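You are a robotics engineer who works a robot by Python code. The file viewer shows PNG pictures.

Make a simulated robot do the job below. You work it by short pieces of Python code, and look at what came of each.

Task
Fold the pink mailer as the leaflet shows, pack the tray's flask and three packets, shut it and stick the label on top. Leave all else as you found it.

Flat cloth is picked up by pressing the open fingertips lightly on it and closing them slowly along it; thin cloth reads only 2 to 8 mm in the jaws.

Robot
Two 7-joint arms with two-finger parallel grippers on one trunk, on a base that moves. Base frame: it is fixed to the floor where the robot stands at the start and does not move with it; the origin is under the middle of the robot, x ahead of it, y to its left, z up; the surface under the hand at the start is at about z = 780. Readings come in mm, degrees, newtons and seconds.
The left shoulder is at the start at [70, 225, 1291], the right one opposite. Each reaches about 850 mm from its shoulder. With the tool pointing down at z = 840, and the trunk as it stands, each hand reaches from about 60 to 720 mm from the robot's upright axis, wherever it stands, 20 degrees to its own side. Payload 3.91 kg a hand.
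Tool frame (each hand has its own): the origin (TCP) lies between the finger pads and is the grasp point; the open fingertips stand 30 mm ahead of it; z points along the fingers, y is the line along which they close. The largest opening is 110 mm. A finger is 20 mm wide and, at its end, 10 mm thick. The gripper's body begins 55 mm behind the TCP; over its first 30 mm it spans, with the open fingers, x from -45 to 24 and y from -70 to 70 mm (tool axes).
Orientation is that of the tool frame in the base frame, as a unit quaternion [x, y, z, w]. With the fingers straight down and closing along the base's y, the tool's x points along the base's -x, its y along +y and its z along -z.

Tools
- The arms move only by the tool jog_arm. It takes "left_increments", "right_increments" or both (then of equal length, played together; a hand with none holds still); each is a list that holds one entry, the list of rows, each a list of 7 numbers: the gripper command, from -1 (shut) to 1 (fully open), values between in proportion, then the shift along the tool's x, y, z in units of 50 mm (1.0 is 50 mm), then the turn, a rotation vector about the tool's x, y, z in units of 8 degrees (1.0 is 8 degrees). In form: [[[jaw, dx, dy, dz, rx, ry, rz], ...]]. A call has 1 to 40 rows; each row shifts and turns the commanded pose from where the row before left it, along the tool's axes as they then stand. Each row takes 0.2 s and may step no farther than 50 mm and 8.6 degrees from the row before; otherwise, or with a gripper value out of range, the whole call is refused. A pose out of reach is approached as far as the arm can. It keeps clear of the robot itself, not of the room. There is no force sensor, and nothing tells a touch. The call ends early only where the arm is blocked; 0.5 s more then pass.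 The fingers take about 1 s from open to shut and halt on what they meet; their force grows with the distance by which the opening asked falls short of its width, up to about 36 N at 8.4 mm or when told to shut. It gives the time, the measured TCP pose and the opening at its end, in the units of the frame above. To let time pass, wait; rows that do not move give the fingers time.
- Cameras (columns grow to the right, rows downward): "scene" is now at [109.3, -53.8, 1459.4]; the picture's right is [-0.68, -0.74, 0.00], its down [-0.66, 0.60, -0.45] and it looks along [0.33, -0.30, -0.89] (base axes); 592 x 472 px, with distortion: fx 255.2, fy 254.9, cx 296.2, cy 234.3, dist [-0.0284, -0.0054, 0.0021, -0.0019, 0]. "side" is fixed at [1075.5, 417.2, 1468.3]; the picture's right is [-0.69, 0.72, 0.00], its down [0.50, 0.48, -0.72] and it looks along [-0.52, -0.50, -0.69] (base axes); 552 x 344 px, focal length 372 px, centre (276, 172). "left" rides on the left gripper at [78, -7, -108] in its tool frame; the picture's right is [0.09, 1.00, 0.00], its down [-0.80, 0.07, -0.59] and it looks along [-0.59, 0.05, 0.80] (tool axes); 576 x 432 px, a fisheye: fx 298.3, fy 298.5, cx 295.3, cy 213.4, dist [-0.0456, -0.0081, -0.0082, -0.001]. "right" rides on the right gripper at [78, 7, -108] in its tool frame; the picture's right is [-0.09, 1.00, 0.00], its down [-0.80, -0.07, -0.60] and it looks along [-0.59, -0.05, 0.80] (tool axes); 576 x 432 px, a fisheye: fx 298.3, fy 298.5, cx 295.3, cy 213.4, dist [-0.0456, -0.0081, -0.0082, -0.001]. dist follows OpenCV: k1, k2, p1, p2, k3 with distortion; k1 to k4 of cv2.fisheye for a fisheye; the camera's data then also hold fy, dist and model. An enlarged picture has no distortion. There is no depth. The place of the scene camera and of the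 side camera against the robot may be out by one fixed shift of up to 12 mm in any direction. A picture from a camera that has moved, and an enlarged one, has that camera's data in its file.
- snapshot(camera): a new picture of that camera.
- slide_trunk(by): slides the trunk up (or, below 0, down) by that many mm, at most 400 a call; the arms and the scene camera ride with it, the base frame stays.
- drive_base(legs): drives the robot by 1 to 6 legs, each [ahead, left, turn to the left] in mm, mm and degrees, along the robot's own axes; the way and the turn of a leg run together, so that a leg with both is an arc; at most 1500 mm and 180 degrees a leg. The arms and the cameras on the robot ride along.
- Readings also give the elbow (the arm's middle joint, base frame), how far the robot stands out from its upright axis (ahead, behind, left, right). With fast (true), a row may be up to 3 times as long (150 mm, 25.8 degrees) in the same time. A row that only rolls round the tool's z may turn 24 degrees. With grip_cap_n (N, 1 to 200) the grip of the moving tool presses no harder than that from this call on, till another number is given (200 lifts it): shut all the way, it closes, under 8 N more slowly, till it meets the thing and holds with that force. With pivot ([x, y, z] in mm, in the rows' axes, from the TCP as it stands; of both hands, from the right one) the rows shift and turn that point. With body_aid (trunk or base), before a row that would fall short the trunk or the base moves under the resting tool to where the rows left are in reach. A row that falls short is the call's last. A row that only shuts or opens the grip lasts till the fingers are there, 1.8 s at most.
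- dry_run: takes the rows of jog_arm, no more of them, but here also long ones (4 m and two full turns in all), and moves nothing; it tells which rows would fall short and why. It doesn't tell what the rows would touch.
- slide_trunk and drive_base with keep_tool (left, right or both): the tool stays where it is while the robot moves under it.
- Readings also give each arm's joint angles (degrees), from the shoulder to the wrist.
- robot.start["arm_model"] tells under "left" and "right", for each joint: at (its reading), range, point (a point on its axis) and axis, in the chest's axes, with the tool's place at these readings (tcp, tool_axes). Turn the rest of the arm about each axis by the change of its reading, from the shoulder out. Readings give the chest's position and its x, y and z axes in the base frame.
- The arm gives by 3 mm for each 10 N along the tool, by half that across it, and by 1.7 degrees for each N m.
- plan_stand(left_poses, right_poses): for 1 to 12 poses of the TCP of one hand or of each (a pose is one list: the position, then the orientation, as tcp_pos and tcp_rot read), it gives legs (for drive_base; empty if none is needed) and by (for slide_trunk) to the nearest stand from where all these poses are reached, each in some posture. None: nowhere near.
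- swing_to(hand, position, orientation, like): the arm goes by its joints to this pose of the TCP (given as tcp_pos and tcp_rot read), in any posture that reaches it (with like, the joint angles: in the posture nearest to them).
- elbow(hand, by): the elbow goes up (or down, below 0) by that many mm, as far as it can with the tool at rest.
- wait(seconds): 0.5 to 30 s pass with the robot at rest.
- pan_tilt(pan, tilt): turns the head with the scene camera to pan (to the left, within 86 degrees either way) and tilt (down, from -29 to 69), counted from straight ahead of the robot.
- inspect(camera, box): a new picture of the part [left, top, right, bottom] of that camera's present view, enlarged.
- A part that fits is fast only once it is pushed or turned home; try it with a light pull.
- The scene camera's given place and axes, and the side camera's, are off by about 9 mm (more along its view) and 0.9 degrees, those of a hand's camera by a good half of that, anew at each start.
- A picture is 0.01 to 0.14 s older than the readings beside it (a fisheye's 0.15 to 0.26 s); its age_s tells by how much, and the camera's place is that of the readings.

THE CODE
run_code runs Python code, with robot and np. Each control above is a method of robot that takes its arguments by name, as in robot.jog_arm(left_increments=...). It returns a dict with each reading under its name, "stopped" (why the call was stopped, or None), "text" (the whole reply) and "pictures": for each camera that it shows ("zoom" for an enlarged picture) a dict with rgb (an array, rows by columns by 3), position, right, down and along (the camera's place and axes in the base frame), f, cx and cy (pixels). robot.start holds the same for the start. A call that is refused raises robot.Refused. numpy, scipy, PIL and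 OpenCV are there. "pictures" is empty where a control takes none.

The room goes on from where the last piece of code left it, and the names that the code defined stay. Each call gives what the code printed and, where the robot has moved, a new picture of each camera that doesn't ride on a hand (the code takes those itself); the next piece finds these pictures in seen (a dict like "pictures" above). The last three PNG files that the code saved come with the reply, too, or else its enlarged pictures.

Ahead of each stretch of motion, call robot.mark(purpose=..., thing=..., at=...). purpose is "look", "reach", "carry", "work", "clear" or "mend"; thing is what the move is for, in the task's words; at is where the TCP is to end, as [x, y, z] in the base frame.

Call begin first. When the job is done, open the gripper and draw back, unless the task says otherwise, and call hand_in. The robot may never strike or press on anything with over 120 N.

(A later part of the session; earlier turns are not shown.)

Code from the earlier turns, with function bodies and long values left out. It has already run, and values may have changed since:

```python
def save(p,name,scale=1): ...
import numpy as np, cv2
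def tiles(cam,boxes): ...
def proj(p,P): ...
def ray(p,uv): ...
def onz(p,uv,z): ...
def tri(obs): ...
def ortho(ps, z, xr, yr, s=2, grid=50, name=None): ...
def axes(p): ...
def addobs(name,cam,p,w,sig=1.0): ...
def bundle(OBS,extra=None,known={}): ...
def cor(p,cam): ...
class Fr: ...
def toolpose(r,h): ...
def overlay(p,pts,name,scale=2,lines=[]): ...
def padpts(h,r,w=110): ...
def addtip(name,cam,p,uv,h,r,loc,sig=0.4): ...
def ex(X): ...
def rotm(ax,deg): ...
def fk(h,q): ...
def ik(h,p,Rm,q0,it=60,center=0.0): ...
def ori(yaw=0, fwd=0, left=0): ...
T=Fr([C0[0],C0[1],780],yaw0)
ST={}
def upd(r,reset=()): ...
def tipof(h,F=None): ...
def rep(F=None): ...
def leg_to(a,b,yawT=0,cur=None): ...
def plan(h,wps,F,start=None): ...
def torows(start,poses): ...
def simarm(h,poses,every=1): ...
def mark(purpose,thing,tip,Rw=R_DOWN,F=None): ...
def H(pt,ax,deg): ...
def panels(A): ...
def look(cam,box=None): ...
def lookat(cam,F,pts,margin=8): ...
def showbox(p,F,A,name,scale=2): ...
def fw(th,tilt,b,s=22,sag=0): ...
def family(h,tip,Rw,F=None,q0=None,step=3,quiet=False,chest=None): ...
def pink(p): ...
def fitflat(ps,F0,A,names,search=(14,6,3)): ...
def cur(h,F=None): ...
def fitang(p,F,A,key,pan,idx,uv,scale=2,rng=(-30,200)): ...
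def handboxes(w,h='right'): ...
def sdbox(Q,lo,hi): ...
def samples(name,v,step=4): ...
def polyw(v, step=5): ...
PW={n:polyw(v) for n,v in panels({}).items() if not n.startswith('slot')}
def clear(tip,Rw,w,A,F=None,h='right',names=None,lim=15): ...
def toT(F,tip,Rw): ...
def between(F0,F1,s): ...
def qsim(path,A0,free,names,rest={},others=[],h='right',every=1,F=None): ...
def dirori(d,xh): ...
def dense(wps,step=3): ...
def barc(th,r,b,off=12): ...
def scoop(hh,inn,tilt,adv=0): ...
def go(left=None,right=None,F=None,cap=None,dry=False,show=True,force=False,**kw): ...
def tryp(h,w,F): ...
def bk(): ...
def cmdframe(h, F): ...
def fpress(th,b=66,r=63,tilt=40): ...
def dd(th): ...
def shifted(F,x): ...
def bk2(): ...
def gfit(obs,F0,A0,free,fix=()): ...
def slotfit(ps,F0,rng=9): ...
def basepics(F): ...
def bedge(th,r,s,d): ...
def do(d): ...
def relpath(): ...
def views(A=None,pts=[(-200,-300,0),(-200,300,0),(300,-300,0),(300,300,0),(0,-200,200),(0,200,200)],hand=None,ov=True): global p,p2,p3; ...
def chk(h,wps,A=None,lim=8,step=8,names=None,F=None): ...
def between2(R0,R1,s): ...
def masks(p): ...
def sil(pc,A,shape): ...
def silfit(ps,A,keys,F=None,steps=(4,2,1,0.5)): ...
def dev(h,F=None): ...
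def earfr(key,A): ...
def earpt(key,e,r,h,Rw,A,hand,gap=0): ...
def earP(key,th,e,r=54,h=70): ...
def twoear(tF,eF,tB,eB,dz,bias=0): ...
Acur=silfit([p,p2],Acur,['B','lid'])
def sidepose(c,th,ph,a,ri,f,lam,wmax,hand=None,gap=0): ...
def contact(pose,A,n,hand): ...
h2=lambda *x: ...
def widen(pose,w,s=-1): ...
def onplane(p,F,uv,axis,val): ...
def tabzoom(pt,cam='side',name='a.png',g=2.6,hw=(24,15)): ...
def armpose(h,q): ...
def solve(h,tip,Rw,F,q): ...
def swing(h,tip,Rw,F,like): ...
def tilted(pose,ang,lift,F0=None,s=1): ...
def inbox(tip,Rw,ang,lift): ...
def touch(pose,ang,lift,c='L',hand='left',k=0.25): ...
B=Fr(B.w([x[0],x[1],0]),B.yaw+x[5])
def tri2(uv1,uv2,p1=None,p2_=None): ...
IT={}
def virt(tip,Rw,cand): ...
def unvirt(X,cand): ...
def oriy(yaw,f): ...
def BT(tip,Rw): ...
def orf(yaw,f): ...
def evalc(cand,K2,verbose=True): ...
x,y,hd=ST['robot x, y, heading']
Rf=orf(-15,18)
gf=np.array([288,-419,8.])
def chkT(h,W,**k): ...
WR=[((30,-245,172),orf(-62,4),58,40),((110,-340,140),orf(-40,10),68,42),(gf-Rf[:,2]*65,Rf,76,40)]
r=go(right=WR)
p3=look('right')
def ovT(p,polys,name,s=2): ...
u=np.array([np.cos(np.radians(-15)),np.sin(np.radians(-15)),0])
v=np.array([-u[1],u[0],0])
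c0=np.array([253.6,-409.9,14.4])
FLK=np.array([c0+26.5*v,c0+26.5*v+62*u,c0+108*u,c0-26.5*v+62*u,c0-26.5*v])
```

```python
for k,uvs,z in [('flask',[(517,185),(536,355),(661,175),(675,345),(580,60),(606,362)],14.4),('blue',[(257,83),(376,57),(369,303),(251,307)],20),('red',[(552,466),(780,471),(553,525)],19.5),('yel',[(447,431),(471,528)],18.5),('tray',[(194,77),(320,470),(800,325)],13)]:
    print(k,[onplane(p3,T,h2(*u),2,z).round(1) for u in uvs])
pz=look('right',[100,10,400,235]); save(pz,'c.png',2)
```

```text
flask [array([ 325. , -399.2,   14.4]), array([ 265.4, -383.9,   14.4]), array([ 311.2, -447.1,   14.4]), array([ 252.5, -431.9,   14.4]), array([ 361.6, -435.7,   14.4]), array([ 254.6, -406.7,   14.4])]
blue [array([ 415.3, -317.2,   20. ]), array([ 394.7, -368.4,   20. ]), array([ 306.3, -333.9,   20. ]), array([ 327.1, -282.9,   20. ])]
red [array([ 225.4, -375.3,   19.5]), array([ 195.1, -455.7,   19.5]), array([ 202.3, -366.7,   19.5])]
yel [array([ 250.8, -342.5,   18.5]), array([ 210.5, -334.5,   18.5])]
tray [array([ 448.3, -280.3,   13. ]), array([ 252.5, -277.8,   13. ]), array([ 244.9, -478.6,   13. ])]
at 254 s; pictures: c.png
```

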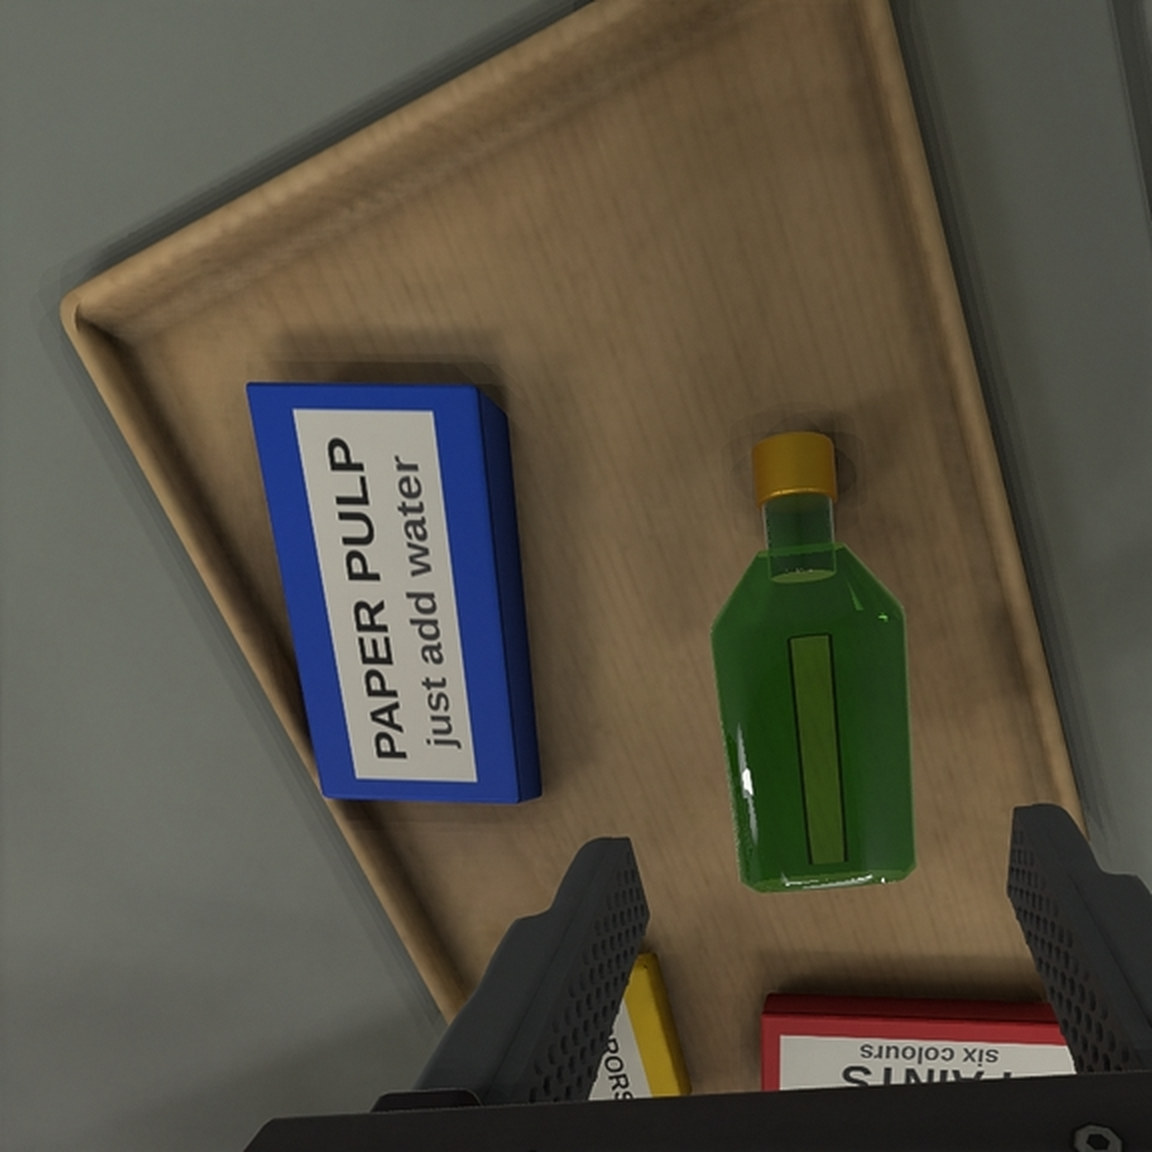

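```python
Rf=orf(-14.5,18); gf=np.array([295,-418.5,8.5])
r=go(right=[(gf-Rf[:,2]*22,Rf,69,22),(gf,Rf,68,12)],cap=20,show=False)
r=go(right=[(gf,Rf,0,-1)],cap=20)
p3=look('right'); save(p3,'c.png',2)
save(lookat('side',T,[(230,-350,0),(380,-480,0),(230,-480,90),(380,-350,90)]),'a.png',2)
```

```text
left tip [-250.5  314.   189.3] cmd [-249.4  315.2  188.5] rot err [0. 0. 0.] w 22.4 q [  92.   51. -100.  134.  -83.   -4.  172.] elb [-441.  529.  521.]
right tip [ 296.6 -418.2    9.1] cmd [ 295.  -418.5    8.5] rot err [-0.2 -0.2  0. ] w 49.1 q [ 52.  65. -89.  31. -40.  13. -68.] elb [ -41. -321.  424.]
chest [-444.2    8.7  515.4] clock 257.8 stopped None
at 258 s; pictures: scene, side, c.png, a.png
```

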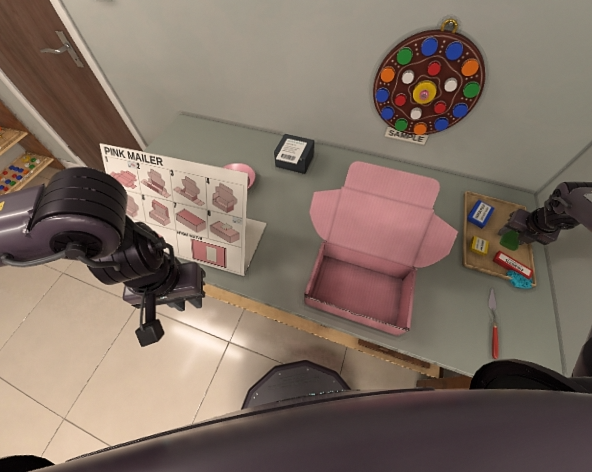

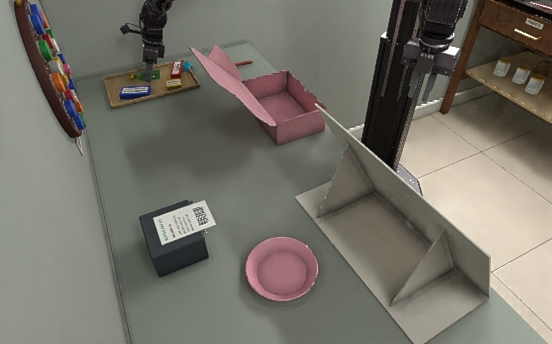

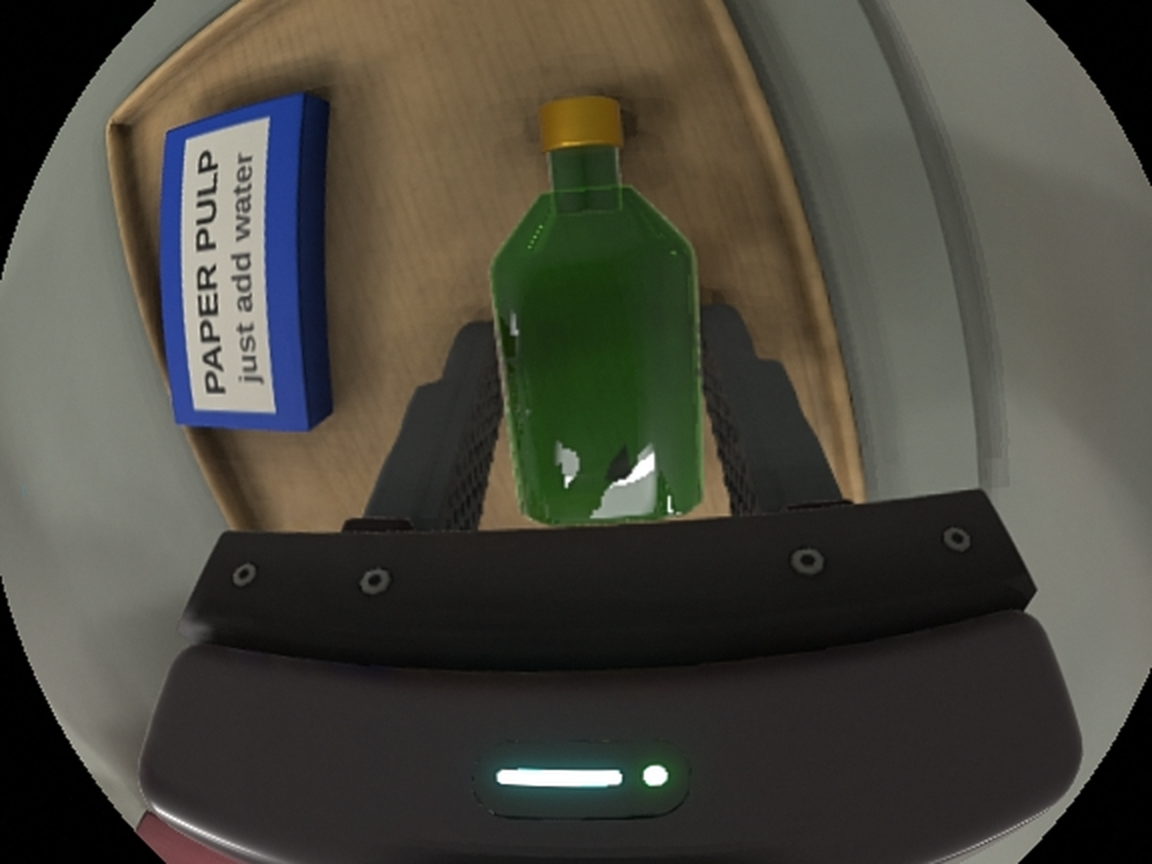

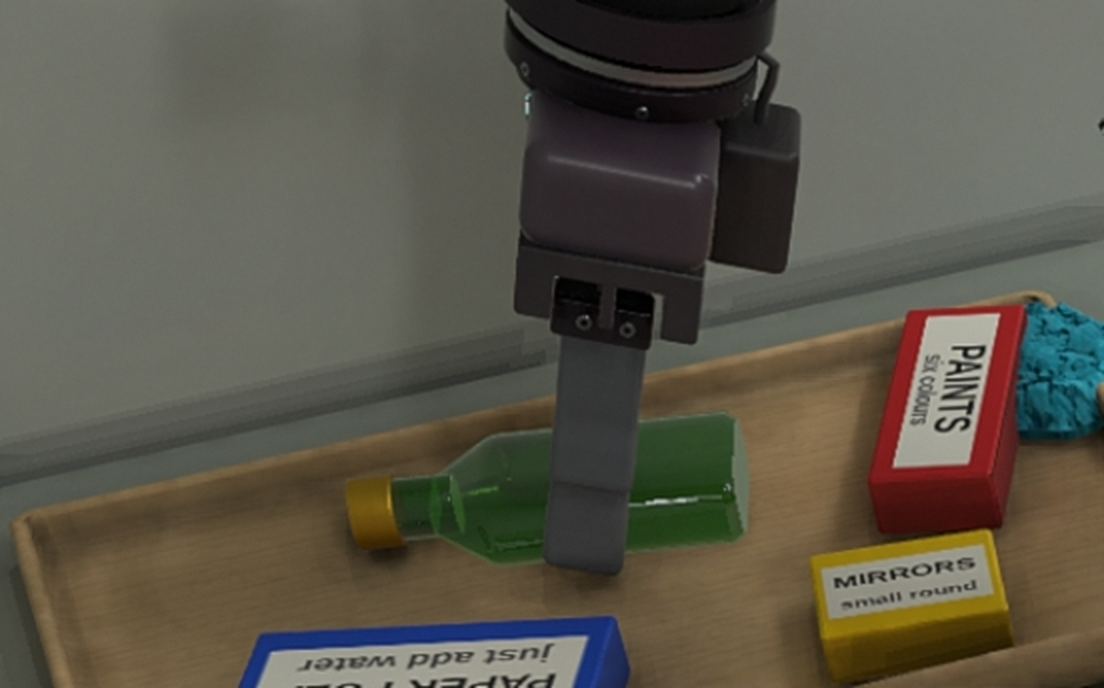

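```python
from scipy.spatial import cKDTree
def heldpts(tip,Rw,c,yaw,size):
    g=np.array([[x,y,z] for x in np.linspace(-.5,.5,13) for y in np.linspace(-.5,.5,7) for z in(-.5,.5)])*size
    return ((g@rotm([0,0,1],yaw).T+c)-tip)@Rw
def chkheld(h,W,HP,A=None,lim=20,step=15):
    P=panels(A or Acur); tr={n:cKDTree(PW[n]@P[n]) for n in PW if n!='base'}
    for tip,Rw,w in dense([cur(h,B)]+[(B.l(T.w(np.array(w[0],float))),B.R.T@T.R@w[1],w[2]) for w in W],step):
        X=HP@Rw.T+tip; o={n:round(t.query(X)[0].min()) for n,t in tr.items()}; o={n:d for n,d in o.items() if d<lim}
        if o: print('held',tip.round(0),o)
uu=np.array([np.cos(np.radians(-14.5)),np.sin(np.radians(-14.5)),0])
HP=heldpts(tipof('right',T),Rf,np.array([255.5,-407,14.4])+54*uu,-14.5,np.array([108,50,22]))
Rp=orf(0,18)
WC=[(gf+[-4,1,22],Rf,0,11),(gf+[-40,15,75],Rf,0,30),((60,-335,120),orf(-8,18),0,42),BT((0,-215,120),Rp)+(0,42),BT((-4,0,118),Rp)+(0,42),BT((-2,55,108),Rp)+(0,30),BT((0,66,80),Rp)+(0,20)]
WD=[BT((0,66,22),Rp)+(0,20),BT((0,66,7.5),Rp)+(0,7)]
W_=[w[:2]+(50,) for w in WC+WD]
chkT('right',W_,lim=14,step=20); chkheld('right',WC+WD,HP,lim=16)
_=go(right=WC+WD,dry=True)
```

```text
right [ 335. -413.   16.] 17 {'z': '13 tip+'}
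right [ 0. 66. 61.] 50 {'iL': '13 fin-'}
right [ 0. 66. 41.] 50 {'iL': '12 fin-'}
right [ 0. 66. 22.] 50 {'iL': '12 fin-'}
right [ 0. 66.  8.] 50 {'base': '2 tip+', 'F': '11 bump', 'eFL': '4 rail', 'oL': '1 rail', 'iL': '1 rail', 'z': '4 tip+'}
held [ 0. 66. 36.] {'B': 15}
held [ 0. 66. 22.] {'B': 14}
held [ 0. 66.  8.] {'B': 14}
31 rows; every row is in reach
right max ik err 0.1 end q [  79.   29. -125.  109.  -61.  -38.   20.] elb [  19. -129.  454.]
at 258 s; pictures: scene, side
```

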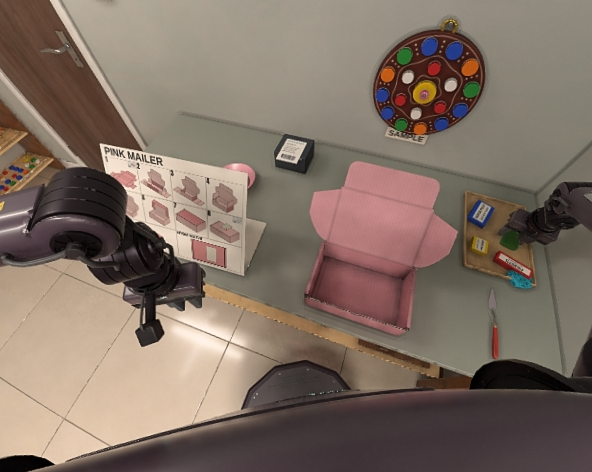

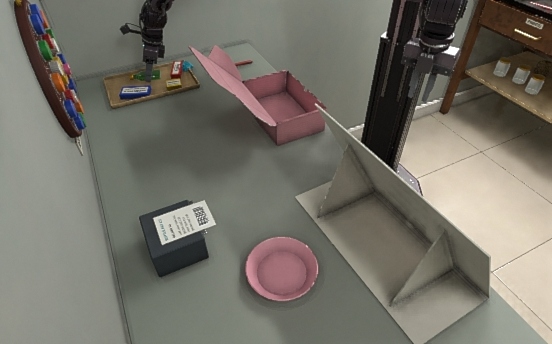

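```python
WC=[(gf+[-4,1,22],Rf,0,11),(gf+[-40,15,75],Rf,0,30),((60,-335,120),orf(-8,18),0,42),BT((0,-215,120),Rp)+(0,42),BT((-4,-10,118),Rp)+(0,42),BT((-2,42,106),Rp)+(0,28),BT((0,53,72),Rp)+(0,18)]
WD=[BT((0,53,22),Rp)+(0,17),BT((0,53,7.5),Rp)+(0,7)]
mark('carry','flask',*WD[-1][:2])
r=go(right=WC,cap=20)
print(tipof('right',B))
views(hand='right',pts=[(-120,-200,0),(-120,200,0),(150,-200,200),(150,200,200)])
```

```text
left tip [-249.9  315.3  189.6] cmd [-249.4  315.2  188.5] rot err [0. 0. 0.] w 22.4 q [ 93.  51. -99. 134. -83.  -4. 173.] elb [-438.  531.  523.]
right tip [-39.4  50.4  72.8] cmd [-38.6  50.   72. ] rot err [-0.  -0.   0.2] w 49.1 q [  83.   36. -117.  120.  -73.  -37.   25.] elb [  25. -164.  474.]
chest [-444.2   10.9  512.4] clock 263.1 stopped None
[-0.8 53.5 72.8]
at 263 s; pictures: scene, side, a.png, b.png, c.png
```

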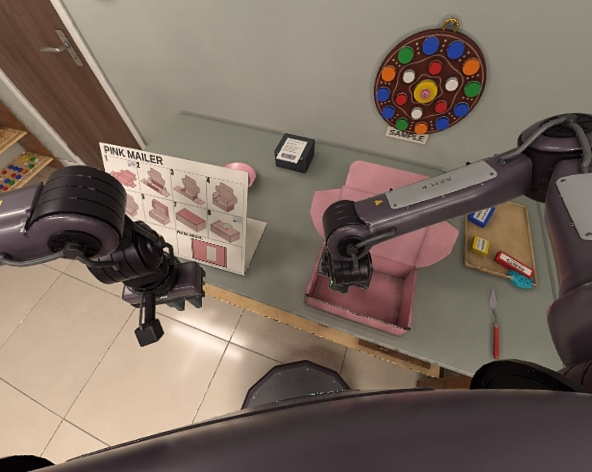

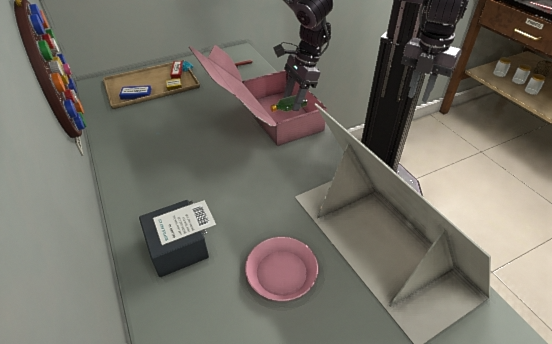

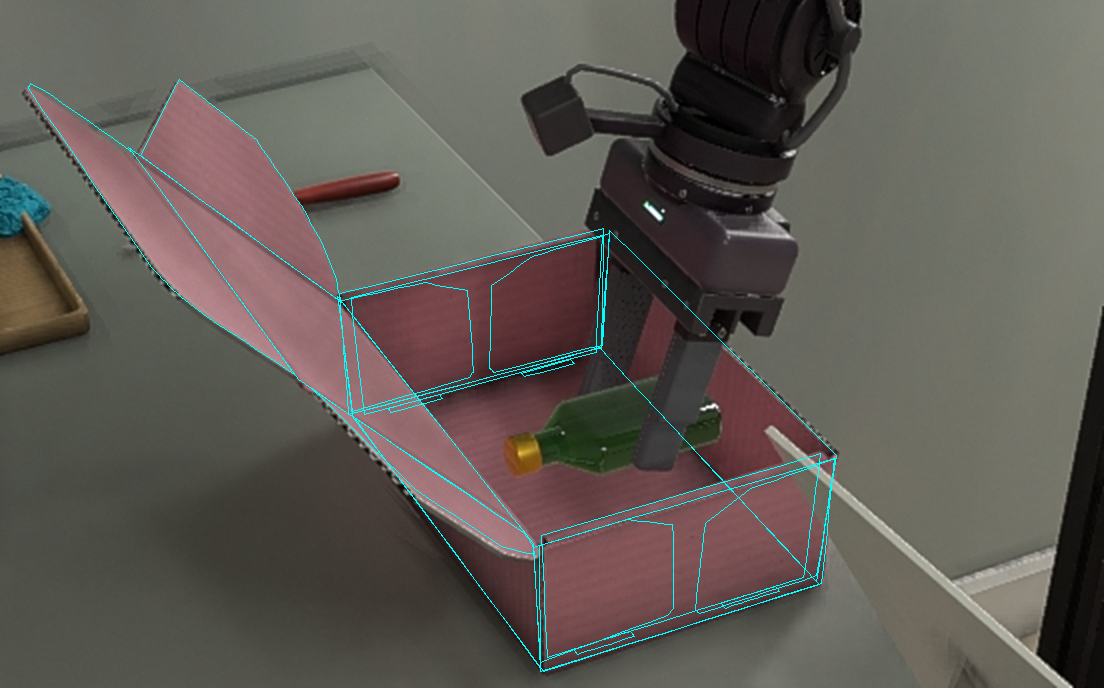

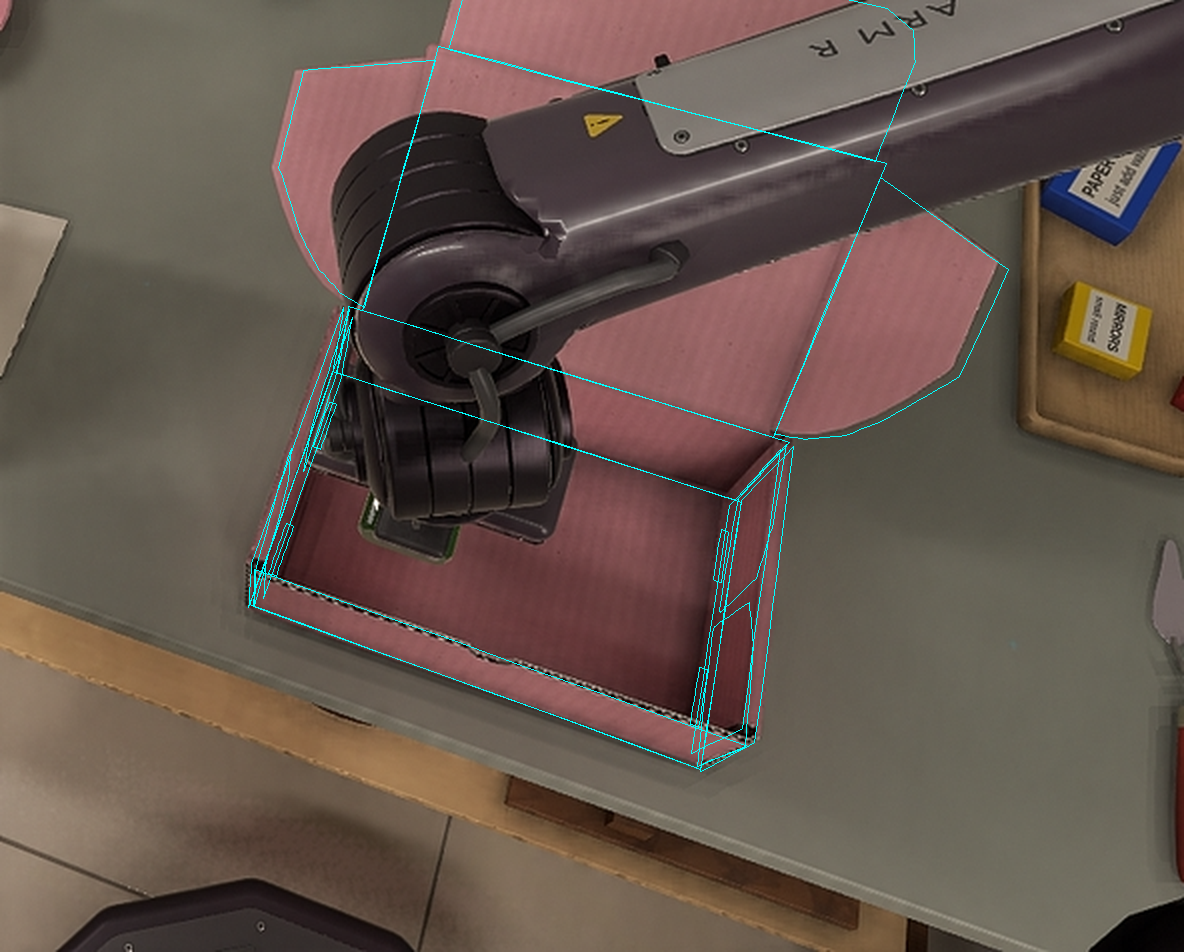

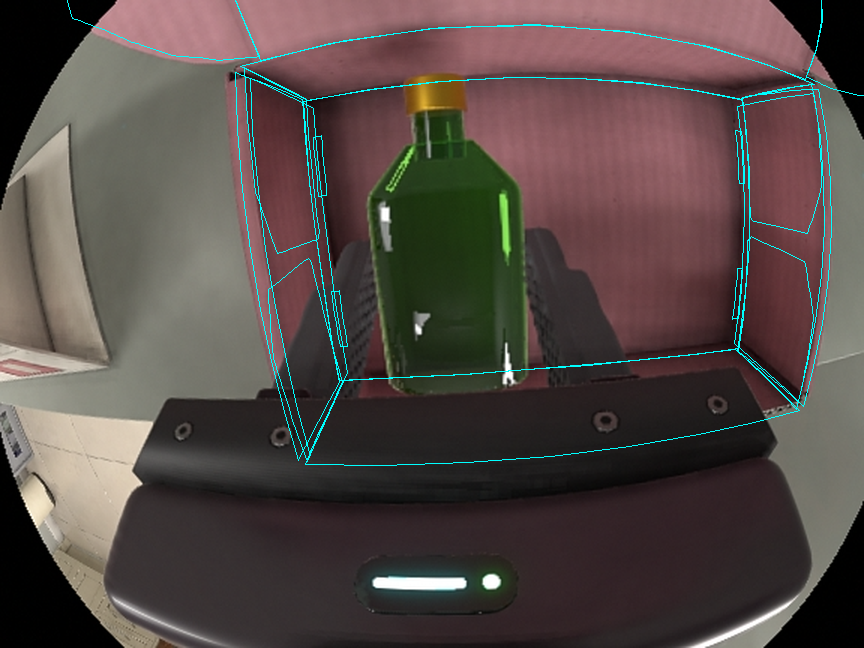

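```python
B0=B; B=Fr(B0.w([0.5,2.5,0]),B0.yaw)
print(B.o,B.yaw,B0.o)
WD=[BT((0,53,22),Rp)+(0,17),BT((0,53,7.3),Rp)+(0,7)]
r=go(right=WD,cap=20,show=False); print(tipof('right',B),ST['right_grip_width'])
mark('clear','flask',*BT((-10,40,105),Rp))
r=go(right=[BT((0,53,7.3),Rp)+(62,-1)],show=False); print(tipof('right',B),ST['right_grip_width'])
Rbl=orf(-21.3,30); gb=np.array([376.7,-331.8,10.2])
WR=[BT((-4,53,45),Rp)+(62,20),BT((-6,40,100),Rp)+(62,30),BT((-2,0,115),Rp)+(62,40),BT((15,-200,122),orf(0,20))+(64,45),((90,-300,125),orf(-10,24),66,45),((270,-312,100),orf(-19,29),68,45),(gb-Rbl[:,2]*55,Rbl,68,35)]
chkT('right',WR,lim=10,step=20)
_=go(right=WR+[(gb,Rbl,63,15)],dry=True)
```

```text
[ 372.3 -244.4  780. ] -20.70797627999627 [ 371.  -246.6  780. ]
[-0.8 52.4  7.8] 49.1
[ 0.3 51.5  8.2] 62.4
27 rows; every row is in reach
right max ik err 0.0 end q [  64.   50. -121.   26.  -26.   10.  -36.] elb [  -9. -243.  416.]
at 266 s; pictures: scene, side
```

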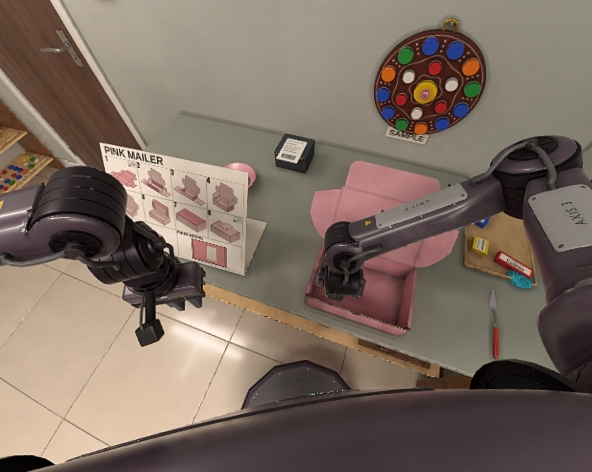

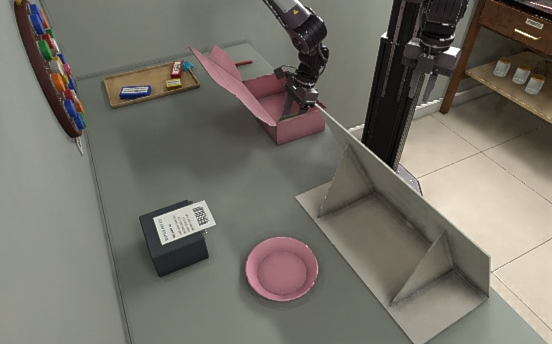

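```python
r=go(right=WR[:2],show=False)
mark('reach','blue packet',gb,Rbl)
r=go(right=WR[2:])
p3=look('right'); 
BL=np.array([(415.3,-317.2,20),(394.7,-368.4,20),(306.3,-333.9,20),(327.1,-282.9,20)])
def fingerfoot(tip,Rw,w):
    return [np.array([[x,y,0] for x,y in[(-10,s*w/2),(10,s*w/2),(10,s*(w/2+10)),(-10,s*(w/2+10))]])@Rw.T+tip for s in(1,-1)]
ovT(p3,[BL]+fingerfoot(gb,Rbl,64),'c.png',2)
save(lookat('scene',B,[(-100,-140,0),(-100,140,0),(100,-140,80),(100,140,80)]),'a.png',1.5)
```

```text
left tip [-250.7  314.8  189.9] cmd [-249.4  315.2  188.5] rot err [0. 0. 0.] w 22.4 q [  92.   51. -100.  134.  -83.   -4.  172.] elb [-441.  532.  520.]
right tip [ 351.7 -318.7   58.5] cmd [ 351.1 -321.8   57.8] rot err [0.  0.  0.4] w 67.6 q [  77.   66. -118.   54.  -33.   -5.  -41.] elb [ -25. -312.  476.]
chest [-443.9    9.   515. ] clock 272.3 stopped None
at 272 s; pictures: scene, side, c.png, a.png
```

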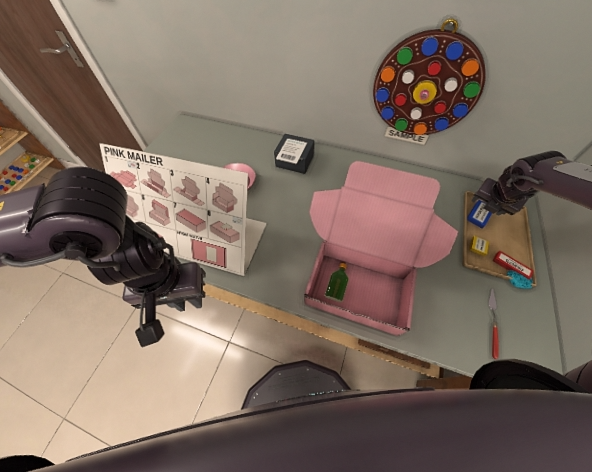

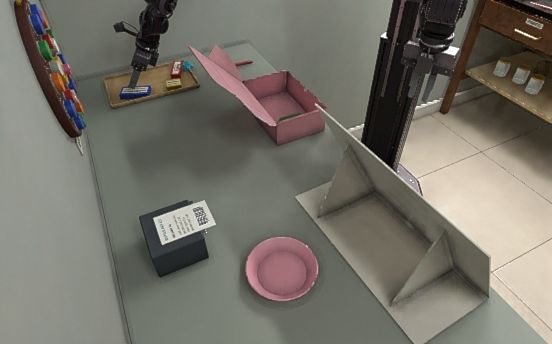

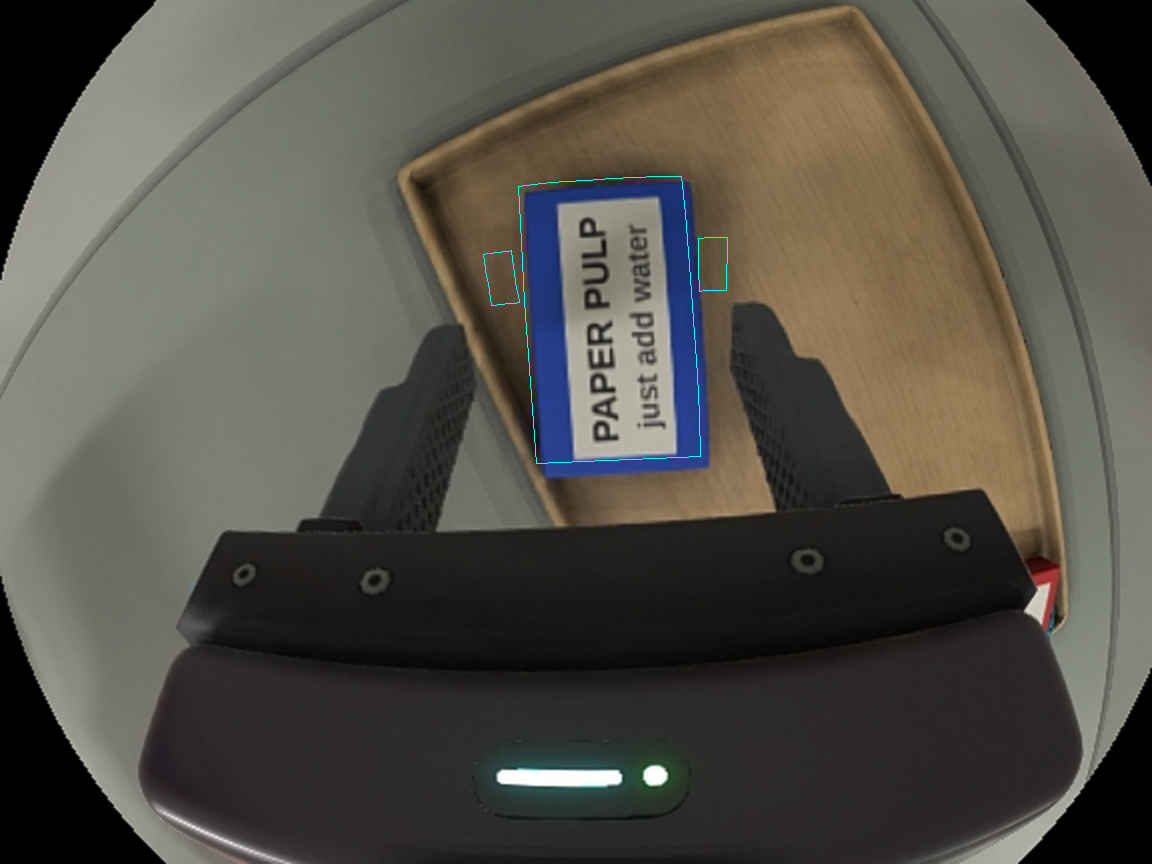

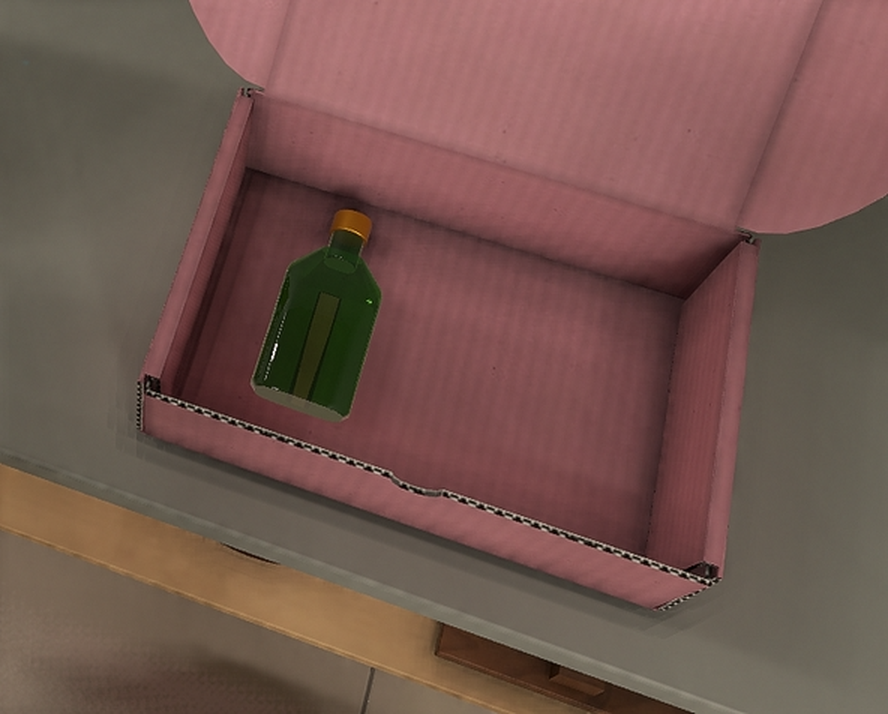

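```python
pts=[]
for u1,u2 in [((247,383),(524,192)),((477,386),(690,182)),((520,803),(709,466)),((323,797),(542,478))]:
    X,e=tri2(u1,u2,pz,p3); print(X,round(e,1),onplane(p3,T,h2(*u2),2,20)); pts.append(onplane(p3,T,h2(*u2),2,20))
pts=np.array(pts); print(pts.mean(0),dev('right',T))
for u in[(400,172),(553,520),(440,270),(852,7)]: print(onplane(p3,T,h2(*u),2,13))
```

```text
[ 412.6 -318.6   22.5] 1.1 [ 412.4 -318.    20. ]
[ 391.7 -369.8   24.2] 1.2 [ 391.6 -370.1   20. ]
[ 304.2 -335.5   23.9] 1.4 [ 302. -335.   20.]
[ 323.8 -284.2   23.6] 1.9 [ 321.7 -282.4   20. ]
[ 356.9 -326.4   20. ] [0.6 3.2 0.7]
[ 445.9 -279.9   13. ]
[ 305.6 -277.8   13. ]
[ 402.8 -279.1   13. ]
[ 444.8 -479.3   13. ]
at 272 s; pictures: none, as the robot has not moved
```

```python
gb=np.array([374.5,-334.5,10.2])
r=go(right=[(gb-Rbl[:,2]*22,Rbl,66,18),(gb,Rbl,65,11)],cap=14,show=False); print(tipof('right',T))
r=go(right=[(gb,Rbl,0,-1)],cap=14)
p3=look('right'); save(p3,'c.png',1.5)
save(lookat('side',T,[(290,-270,0),(430,-400,0),(290,-400,70),(430,-270,70)]),'a.png',1.5)
HP=heldpts(tipof('right',T),Rbl,np.array([358,-327,13.5]),-21.3,np.array([95,55,20]))
Rp=orf(0,30)
WC=[(gb+[-3,0,22],Rbl,0,11),(gb+[-50,12,75],Rbl,0,30),((80,-310,122),orf(-10,30),0,44),BT((25,-215,122),Rp)+(0,44),BT((24,-50,116),Rp)+(0,42),BT((32,-22,98),Rp)+(0,25),BT((37,-21,70),Rp)+(0,18)]
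WD=[BT((37,-21,22),Rp)+(0,17),BT((37,-21,9),Rp)+(0,7)]
chkT('right',[w[:2]+(55,) for w in WC+WD],lim=14,step=20); chkheld('right',WC+WD,HP,lim=16)
_=go(right=WC+WD,dry=True)
```

```text
[ 374.4 -334.6    9.6]
left tip [-250.5  314.8  189.9] cmd [-249.4  315.2  188.5] rot err [0. 0. 0.] w 22.4 q [  92.   51. -100.  134.  -83.   -4.  172.] elb [-439.  529.  519.]
right tip [ 373.5 -335.4   10.7] cmd [ 374.5 -334.5   10.2] rot err [ 0.   0.2 -0.1] w 53.8 q [  64.   52. -117.   29.  -27.    7.  -39.] elb [  -9. -253.  422.]
chest [-443.6    9.2  514.9] clock 275.6 stopped None
right [ 414. -331.   18.] 18 {'z': '13 tip+'}
right [ 37. -21.   9.] 55 {'base': '2 tip+', 'z': '4 tip+'}
held [ 37. -21.  70.] {'B': 15}
held [ 37. -21.  58.] {'B': 14}
held [ 37. -21.  46.] {'B': 14}
held [ 37. -21.  34.] {'B': 13}
held [ 37. -21.  22.] {'B': 13}
held [ 37. -21.   9.] {'B': 12}
29 rows; every row is in reach
right max ik err 6.6 end q [  75.   46. -129.  116.  -50.  -59.    5.] elb [  10. -220.  447.]
at 276 s; pictures: scene, side, c.png, a.png
```

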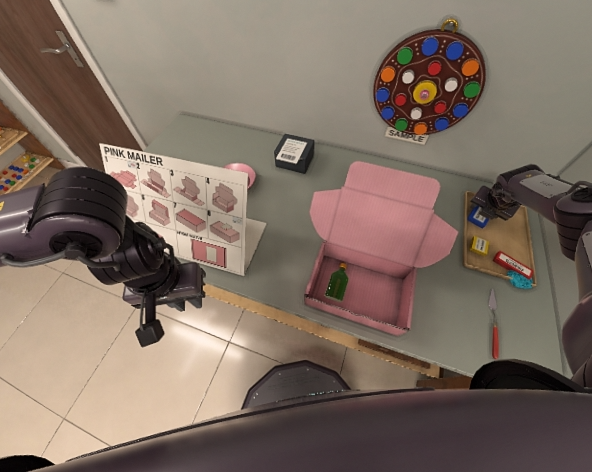

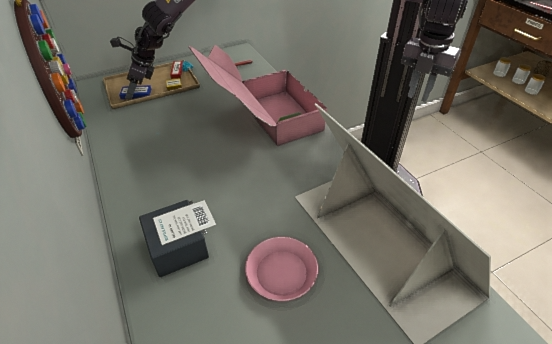

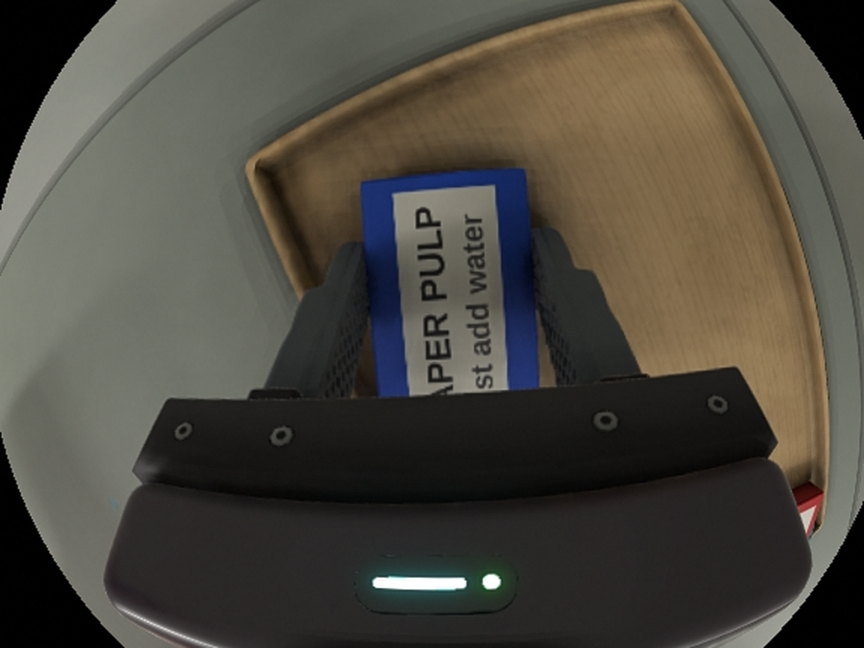

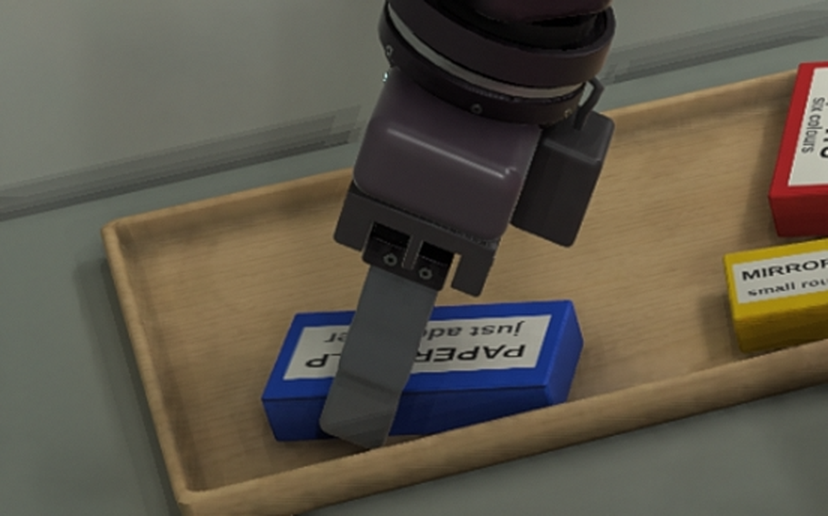

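```python
mark('carry','blue packet',*WD[-1][:2])
r=go(right=WC,cap=14)
print(tipof('right',B))
views(hand='right',pts=[(-120,-200,0),(-120,200,0),(150,-200,200),(150,200,200)])
```

```text
left tip [-251.   314.4  189.8] cmd [-249.4  315.2  188.5] rot err [0. 0. 0.] w 22.4 q [ 93.  51. -99. 134. -84.  -3. 173.] elb [-434.  533.  518.]
right tip [ -0.4 -21.3  69.8] cmd [ -1.5 -21.8  70. ] rot err [-0.1  0.2  0.2] w 53.8 q [  76.   52. -118.  126.  -71.  -58.   16.] elb [   2. -246.  452.]
chest [-445.5    9.4  509.4] clock 281.6 stopped None
[ 38.1 -20.5  69.8]
at 282 s; pictures: scene, side, a.png, b.png, c.png
```

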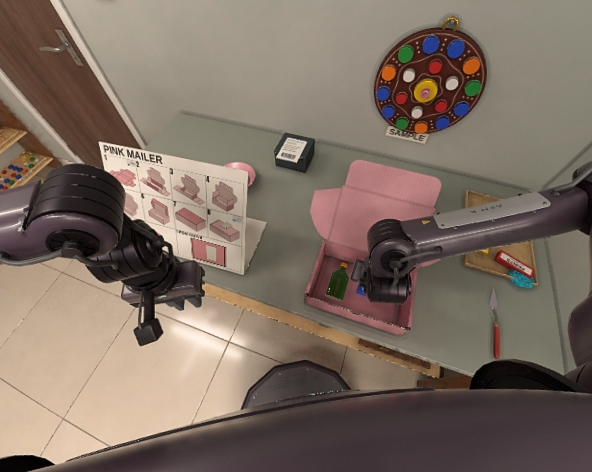

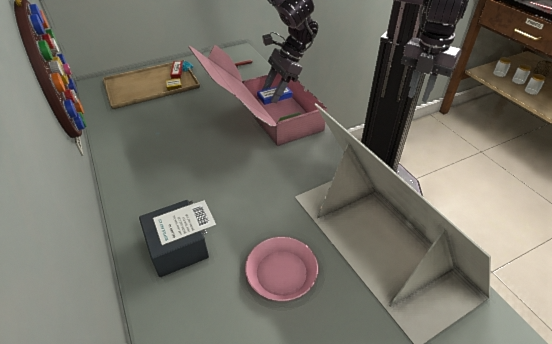

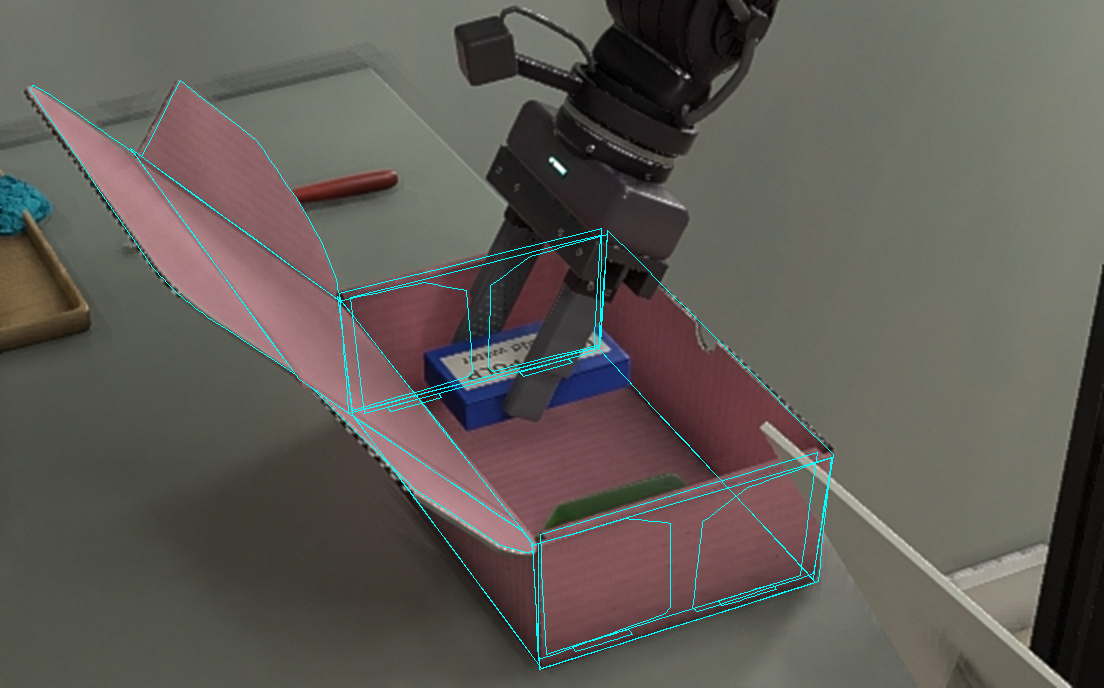

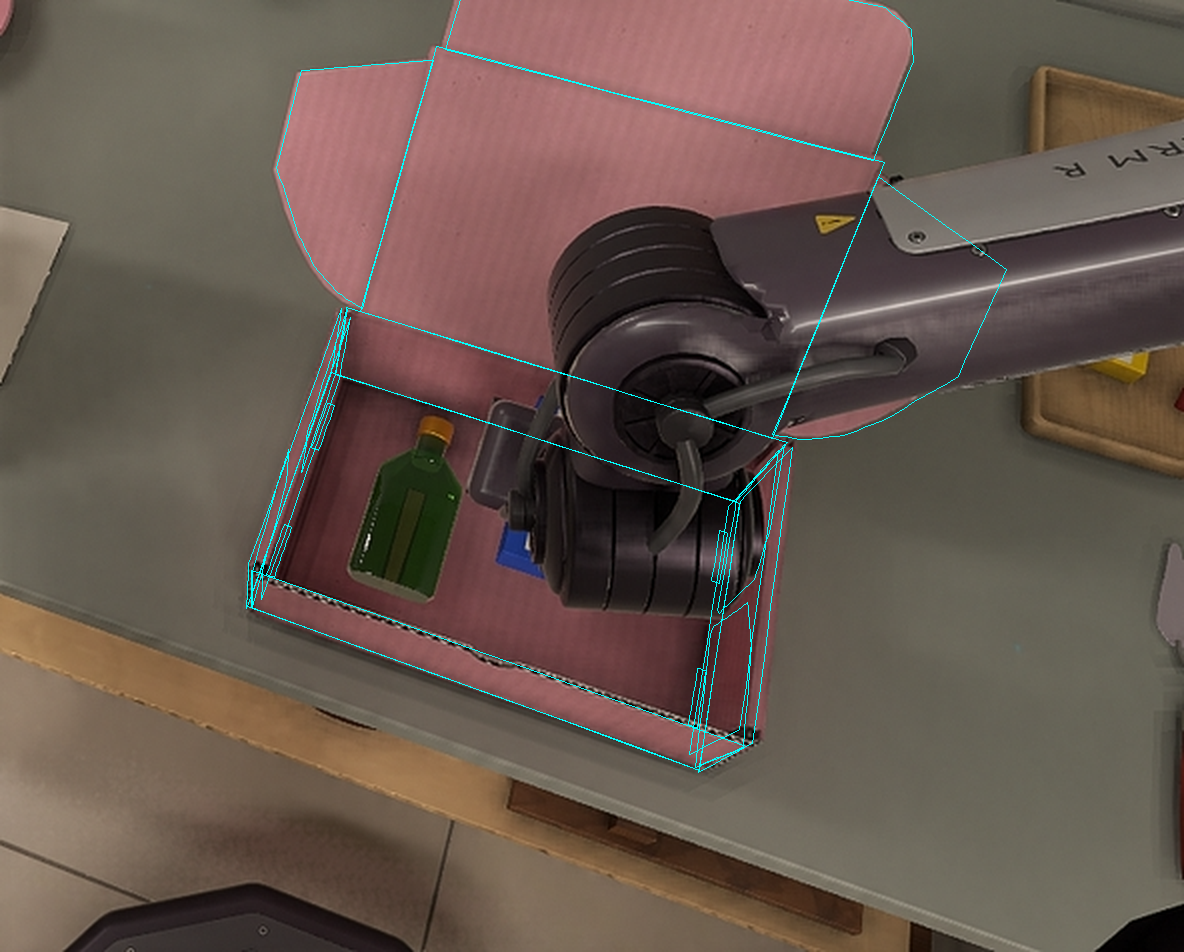

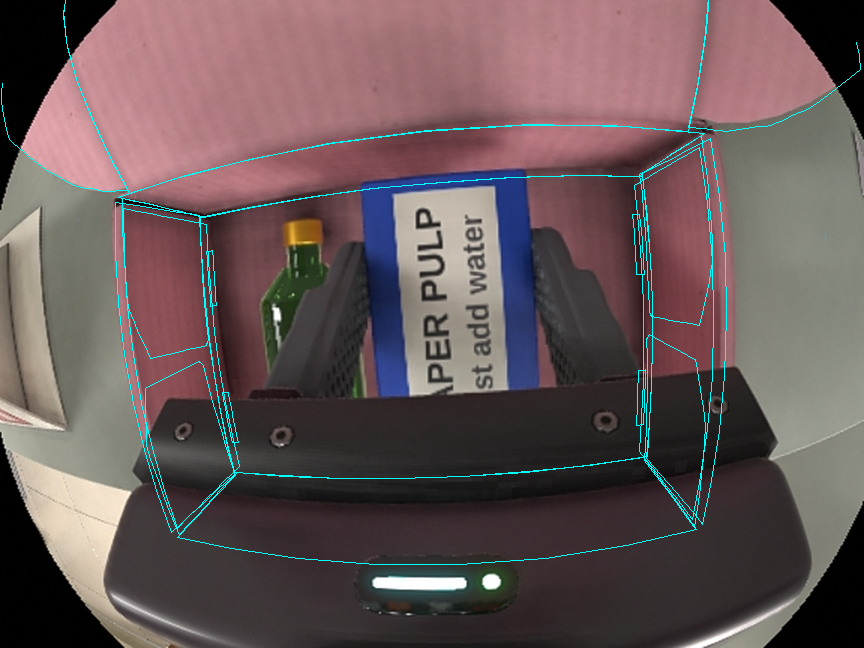

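```python
WD=[BT((36,-21,22),Rp)+(0,17),BT((36,-21,8.8),Rp)+(0,7)]
r=go(right=WD,cap=14,show=False); print(tipof('right',B),ST['right_grip_width'])
mark('clear','blue packet',*BT((20,-30,100),Rp))
r=go(right=[BT((36,-21,8.8),Rp)+(63,-1)],show=False); print(tipof('right',B),ST['right_grip_width'])
Ry=orf(-99.5,8); gy=np.array([226.5,-322.5,8.5])
WR=[BT((28,-21,45),Rp)+(63,20),BT((20,-35,102),orf(-8,26))+(63,30),BT((10,-200,122),orf(-40,18))+(64,40),((85,-290,120),orf(-70,12),66,40),(gy-Ry[:,2]*62,Ry,68,35)]
chkT('right',WR,lim=10,step=20)
_=go(right=WR+[(gy,Ry,63,15)],dry=True)
```

```text
[ 34.7 -22.5   9.2] 53.8
[ 34.3 -22.5   9.2] 62.7
24 rows; every row is in reach
right max ik err 0.0 end q [  73.   60. -119.   45.  -55.   16.   34.] elb [ -13. -283.  457.]
at 284 s; pictures: scene, side
```

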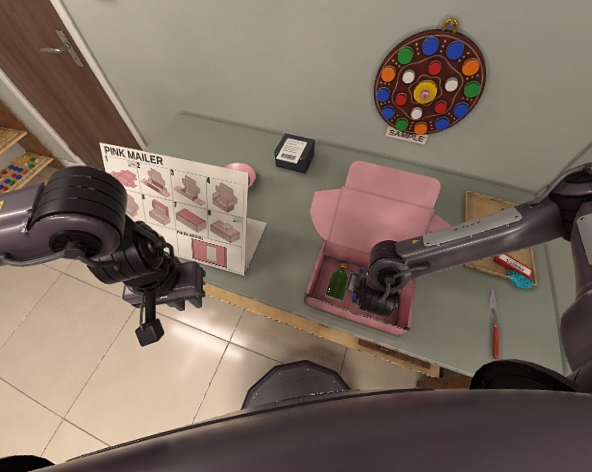

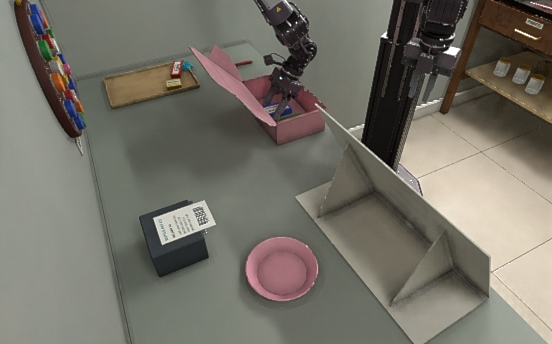

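```python
r=go(right=WR[:2],show=False)
mark('reach','yellow packet',gy,Ry)
r=go(right=WR[2:])
p3=look('right'); 
ovT(p3,[IT['yellow'],IT['red']]+fingerfoot(gy,Ry,64),'c.png',2)
save(lookat('scene',B,[(-100,-140,0),(-100,140,0),(100,-140,80),(100,140,80)]),'a.png',1.5)
```

```text
left tip [-250.1  313.3  189.4] cmd [-249.4  315.2  188.5] rot err [0. 0. 0.] w 22.4 q [ 93.  51. -99. 134. -83.  -4. 172.] elb [-438.  532.  518.]
right tip [ 226.8 -316.2   71.3] cmd [ 227.9 -314.    69.9] rot err [-0.1  0.   0. ] w 68.0 q [  85.   68. -118.   57.  -65.    9.   33.] elb [ -26. -316.  492.]
chest [-443.1    9.   511.8] clock 290.1 stopped None
at 290 s; pictures: scene, side, c.png, a.png
```

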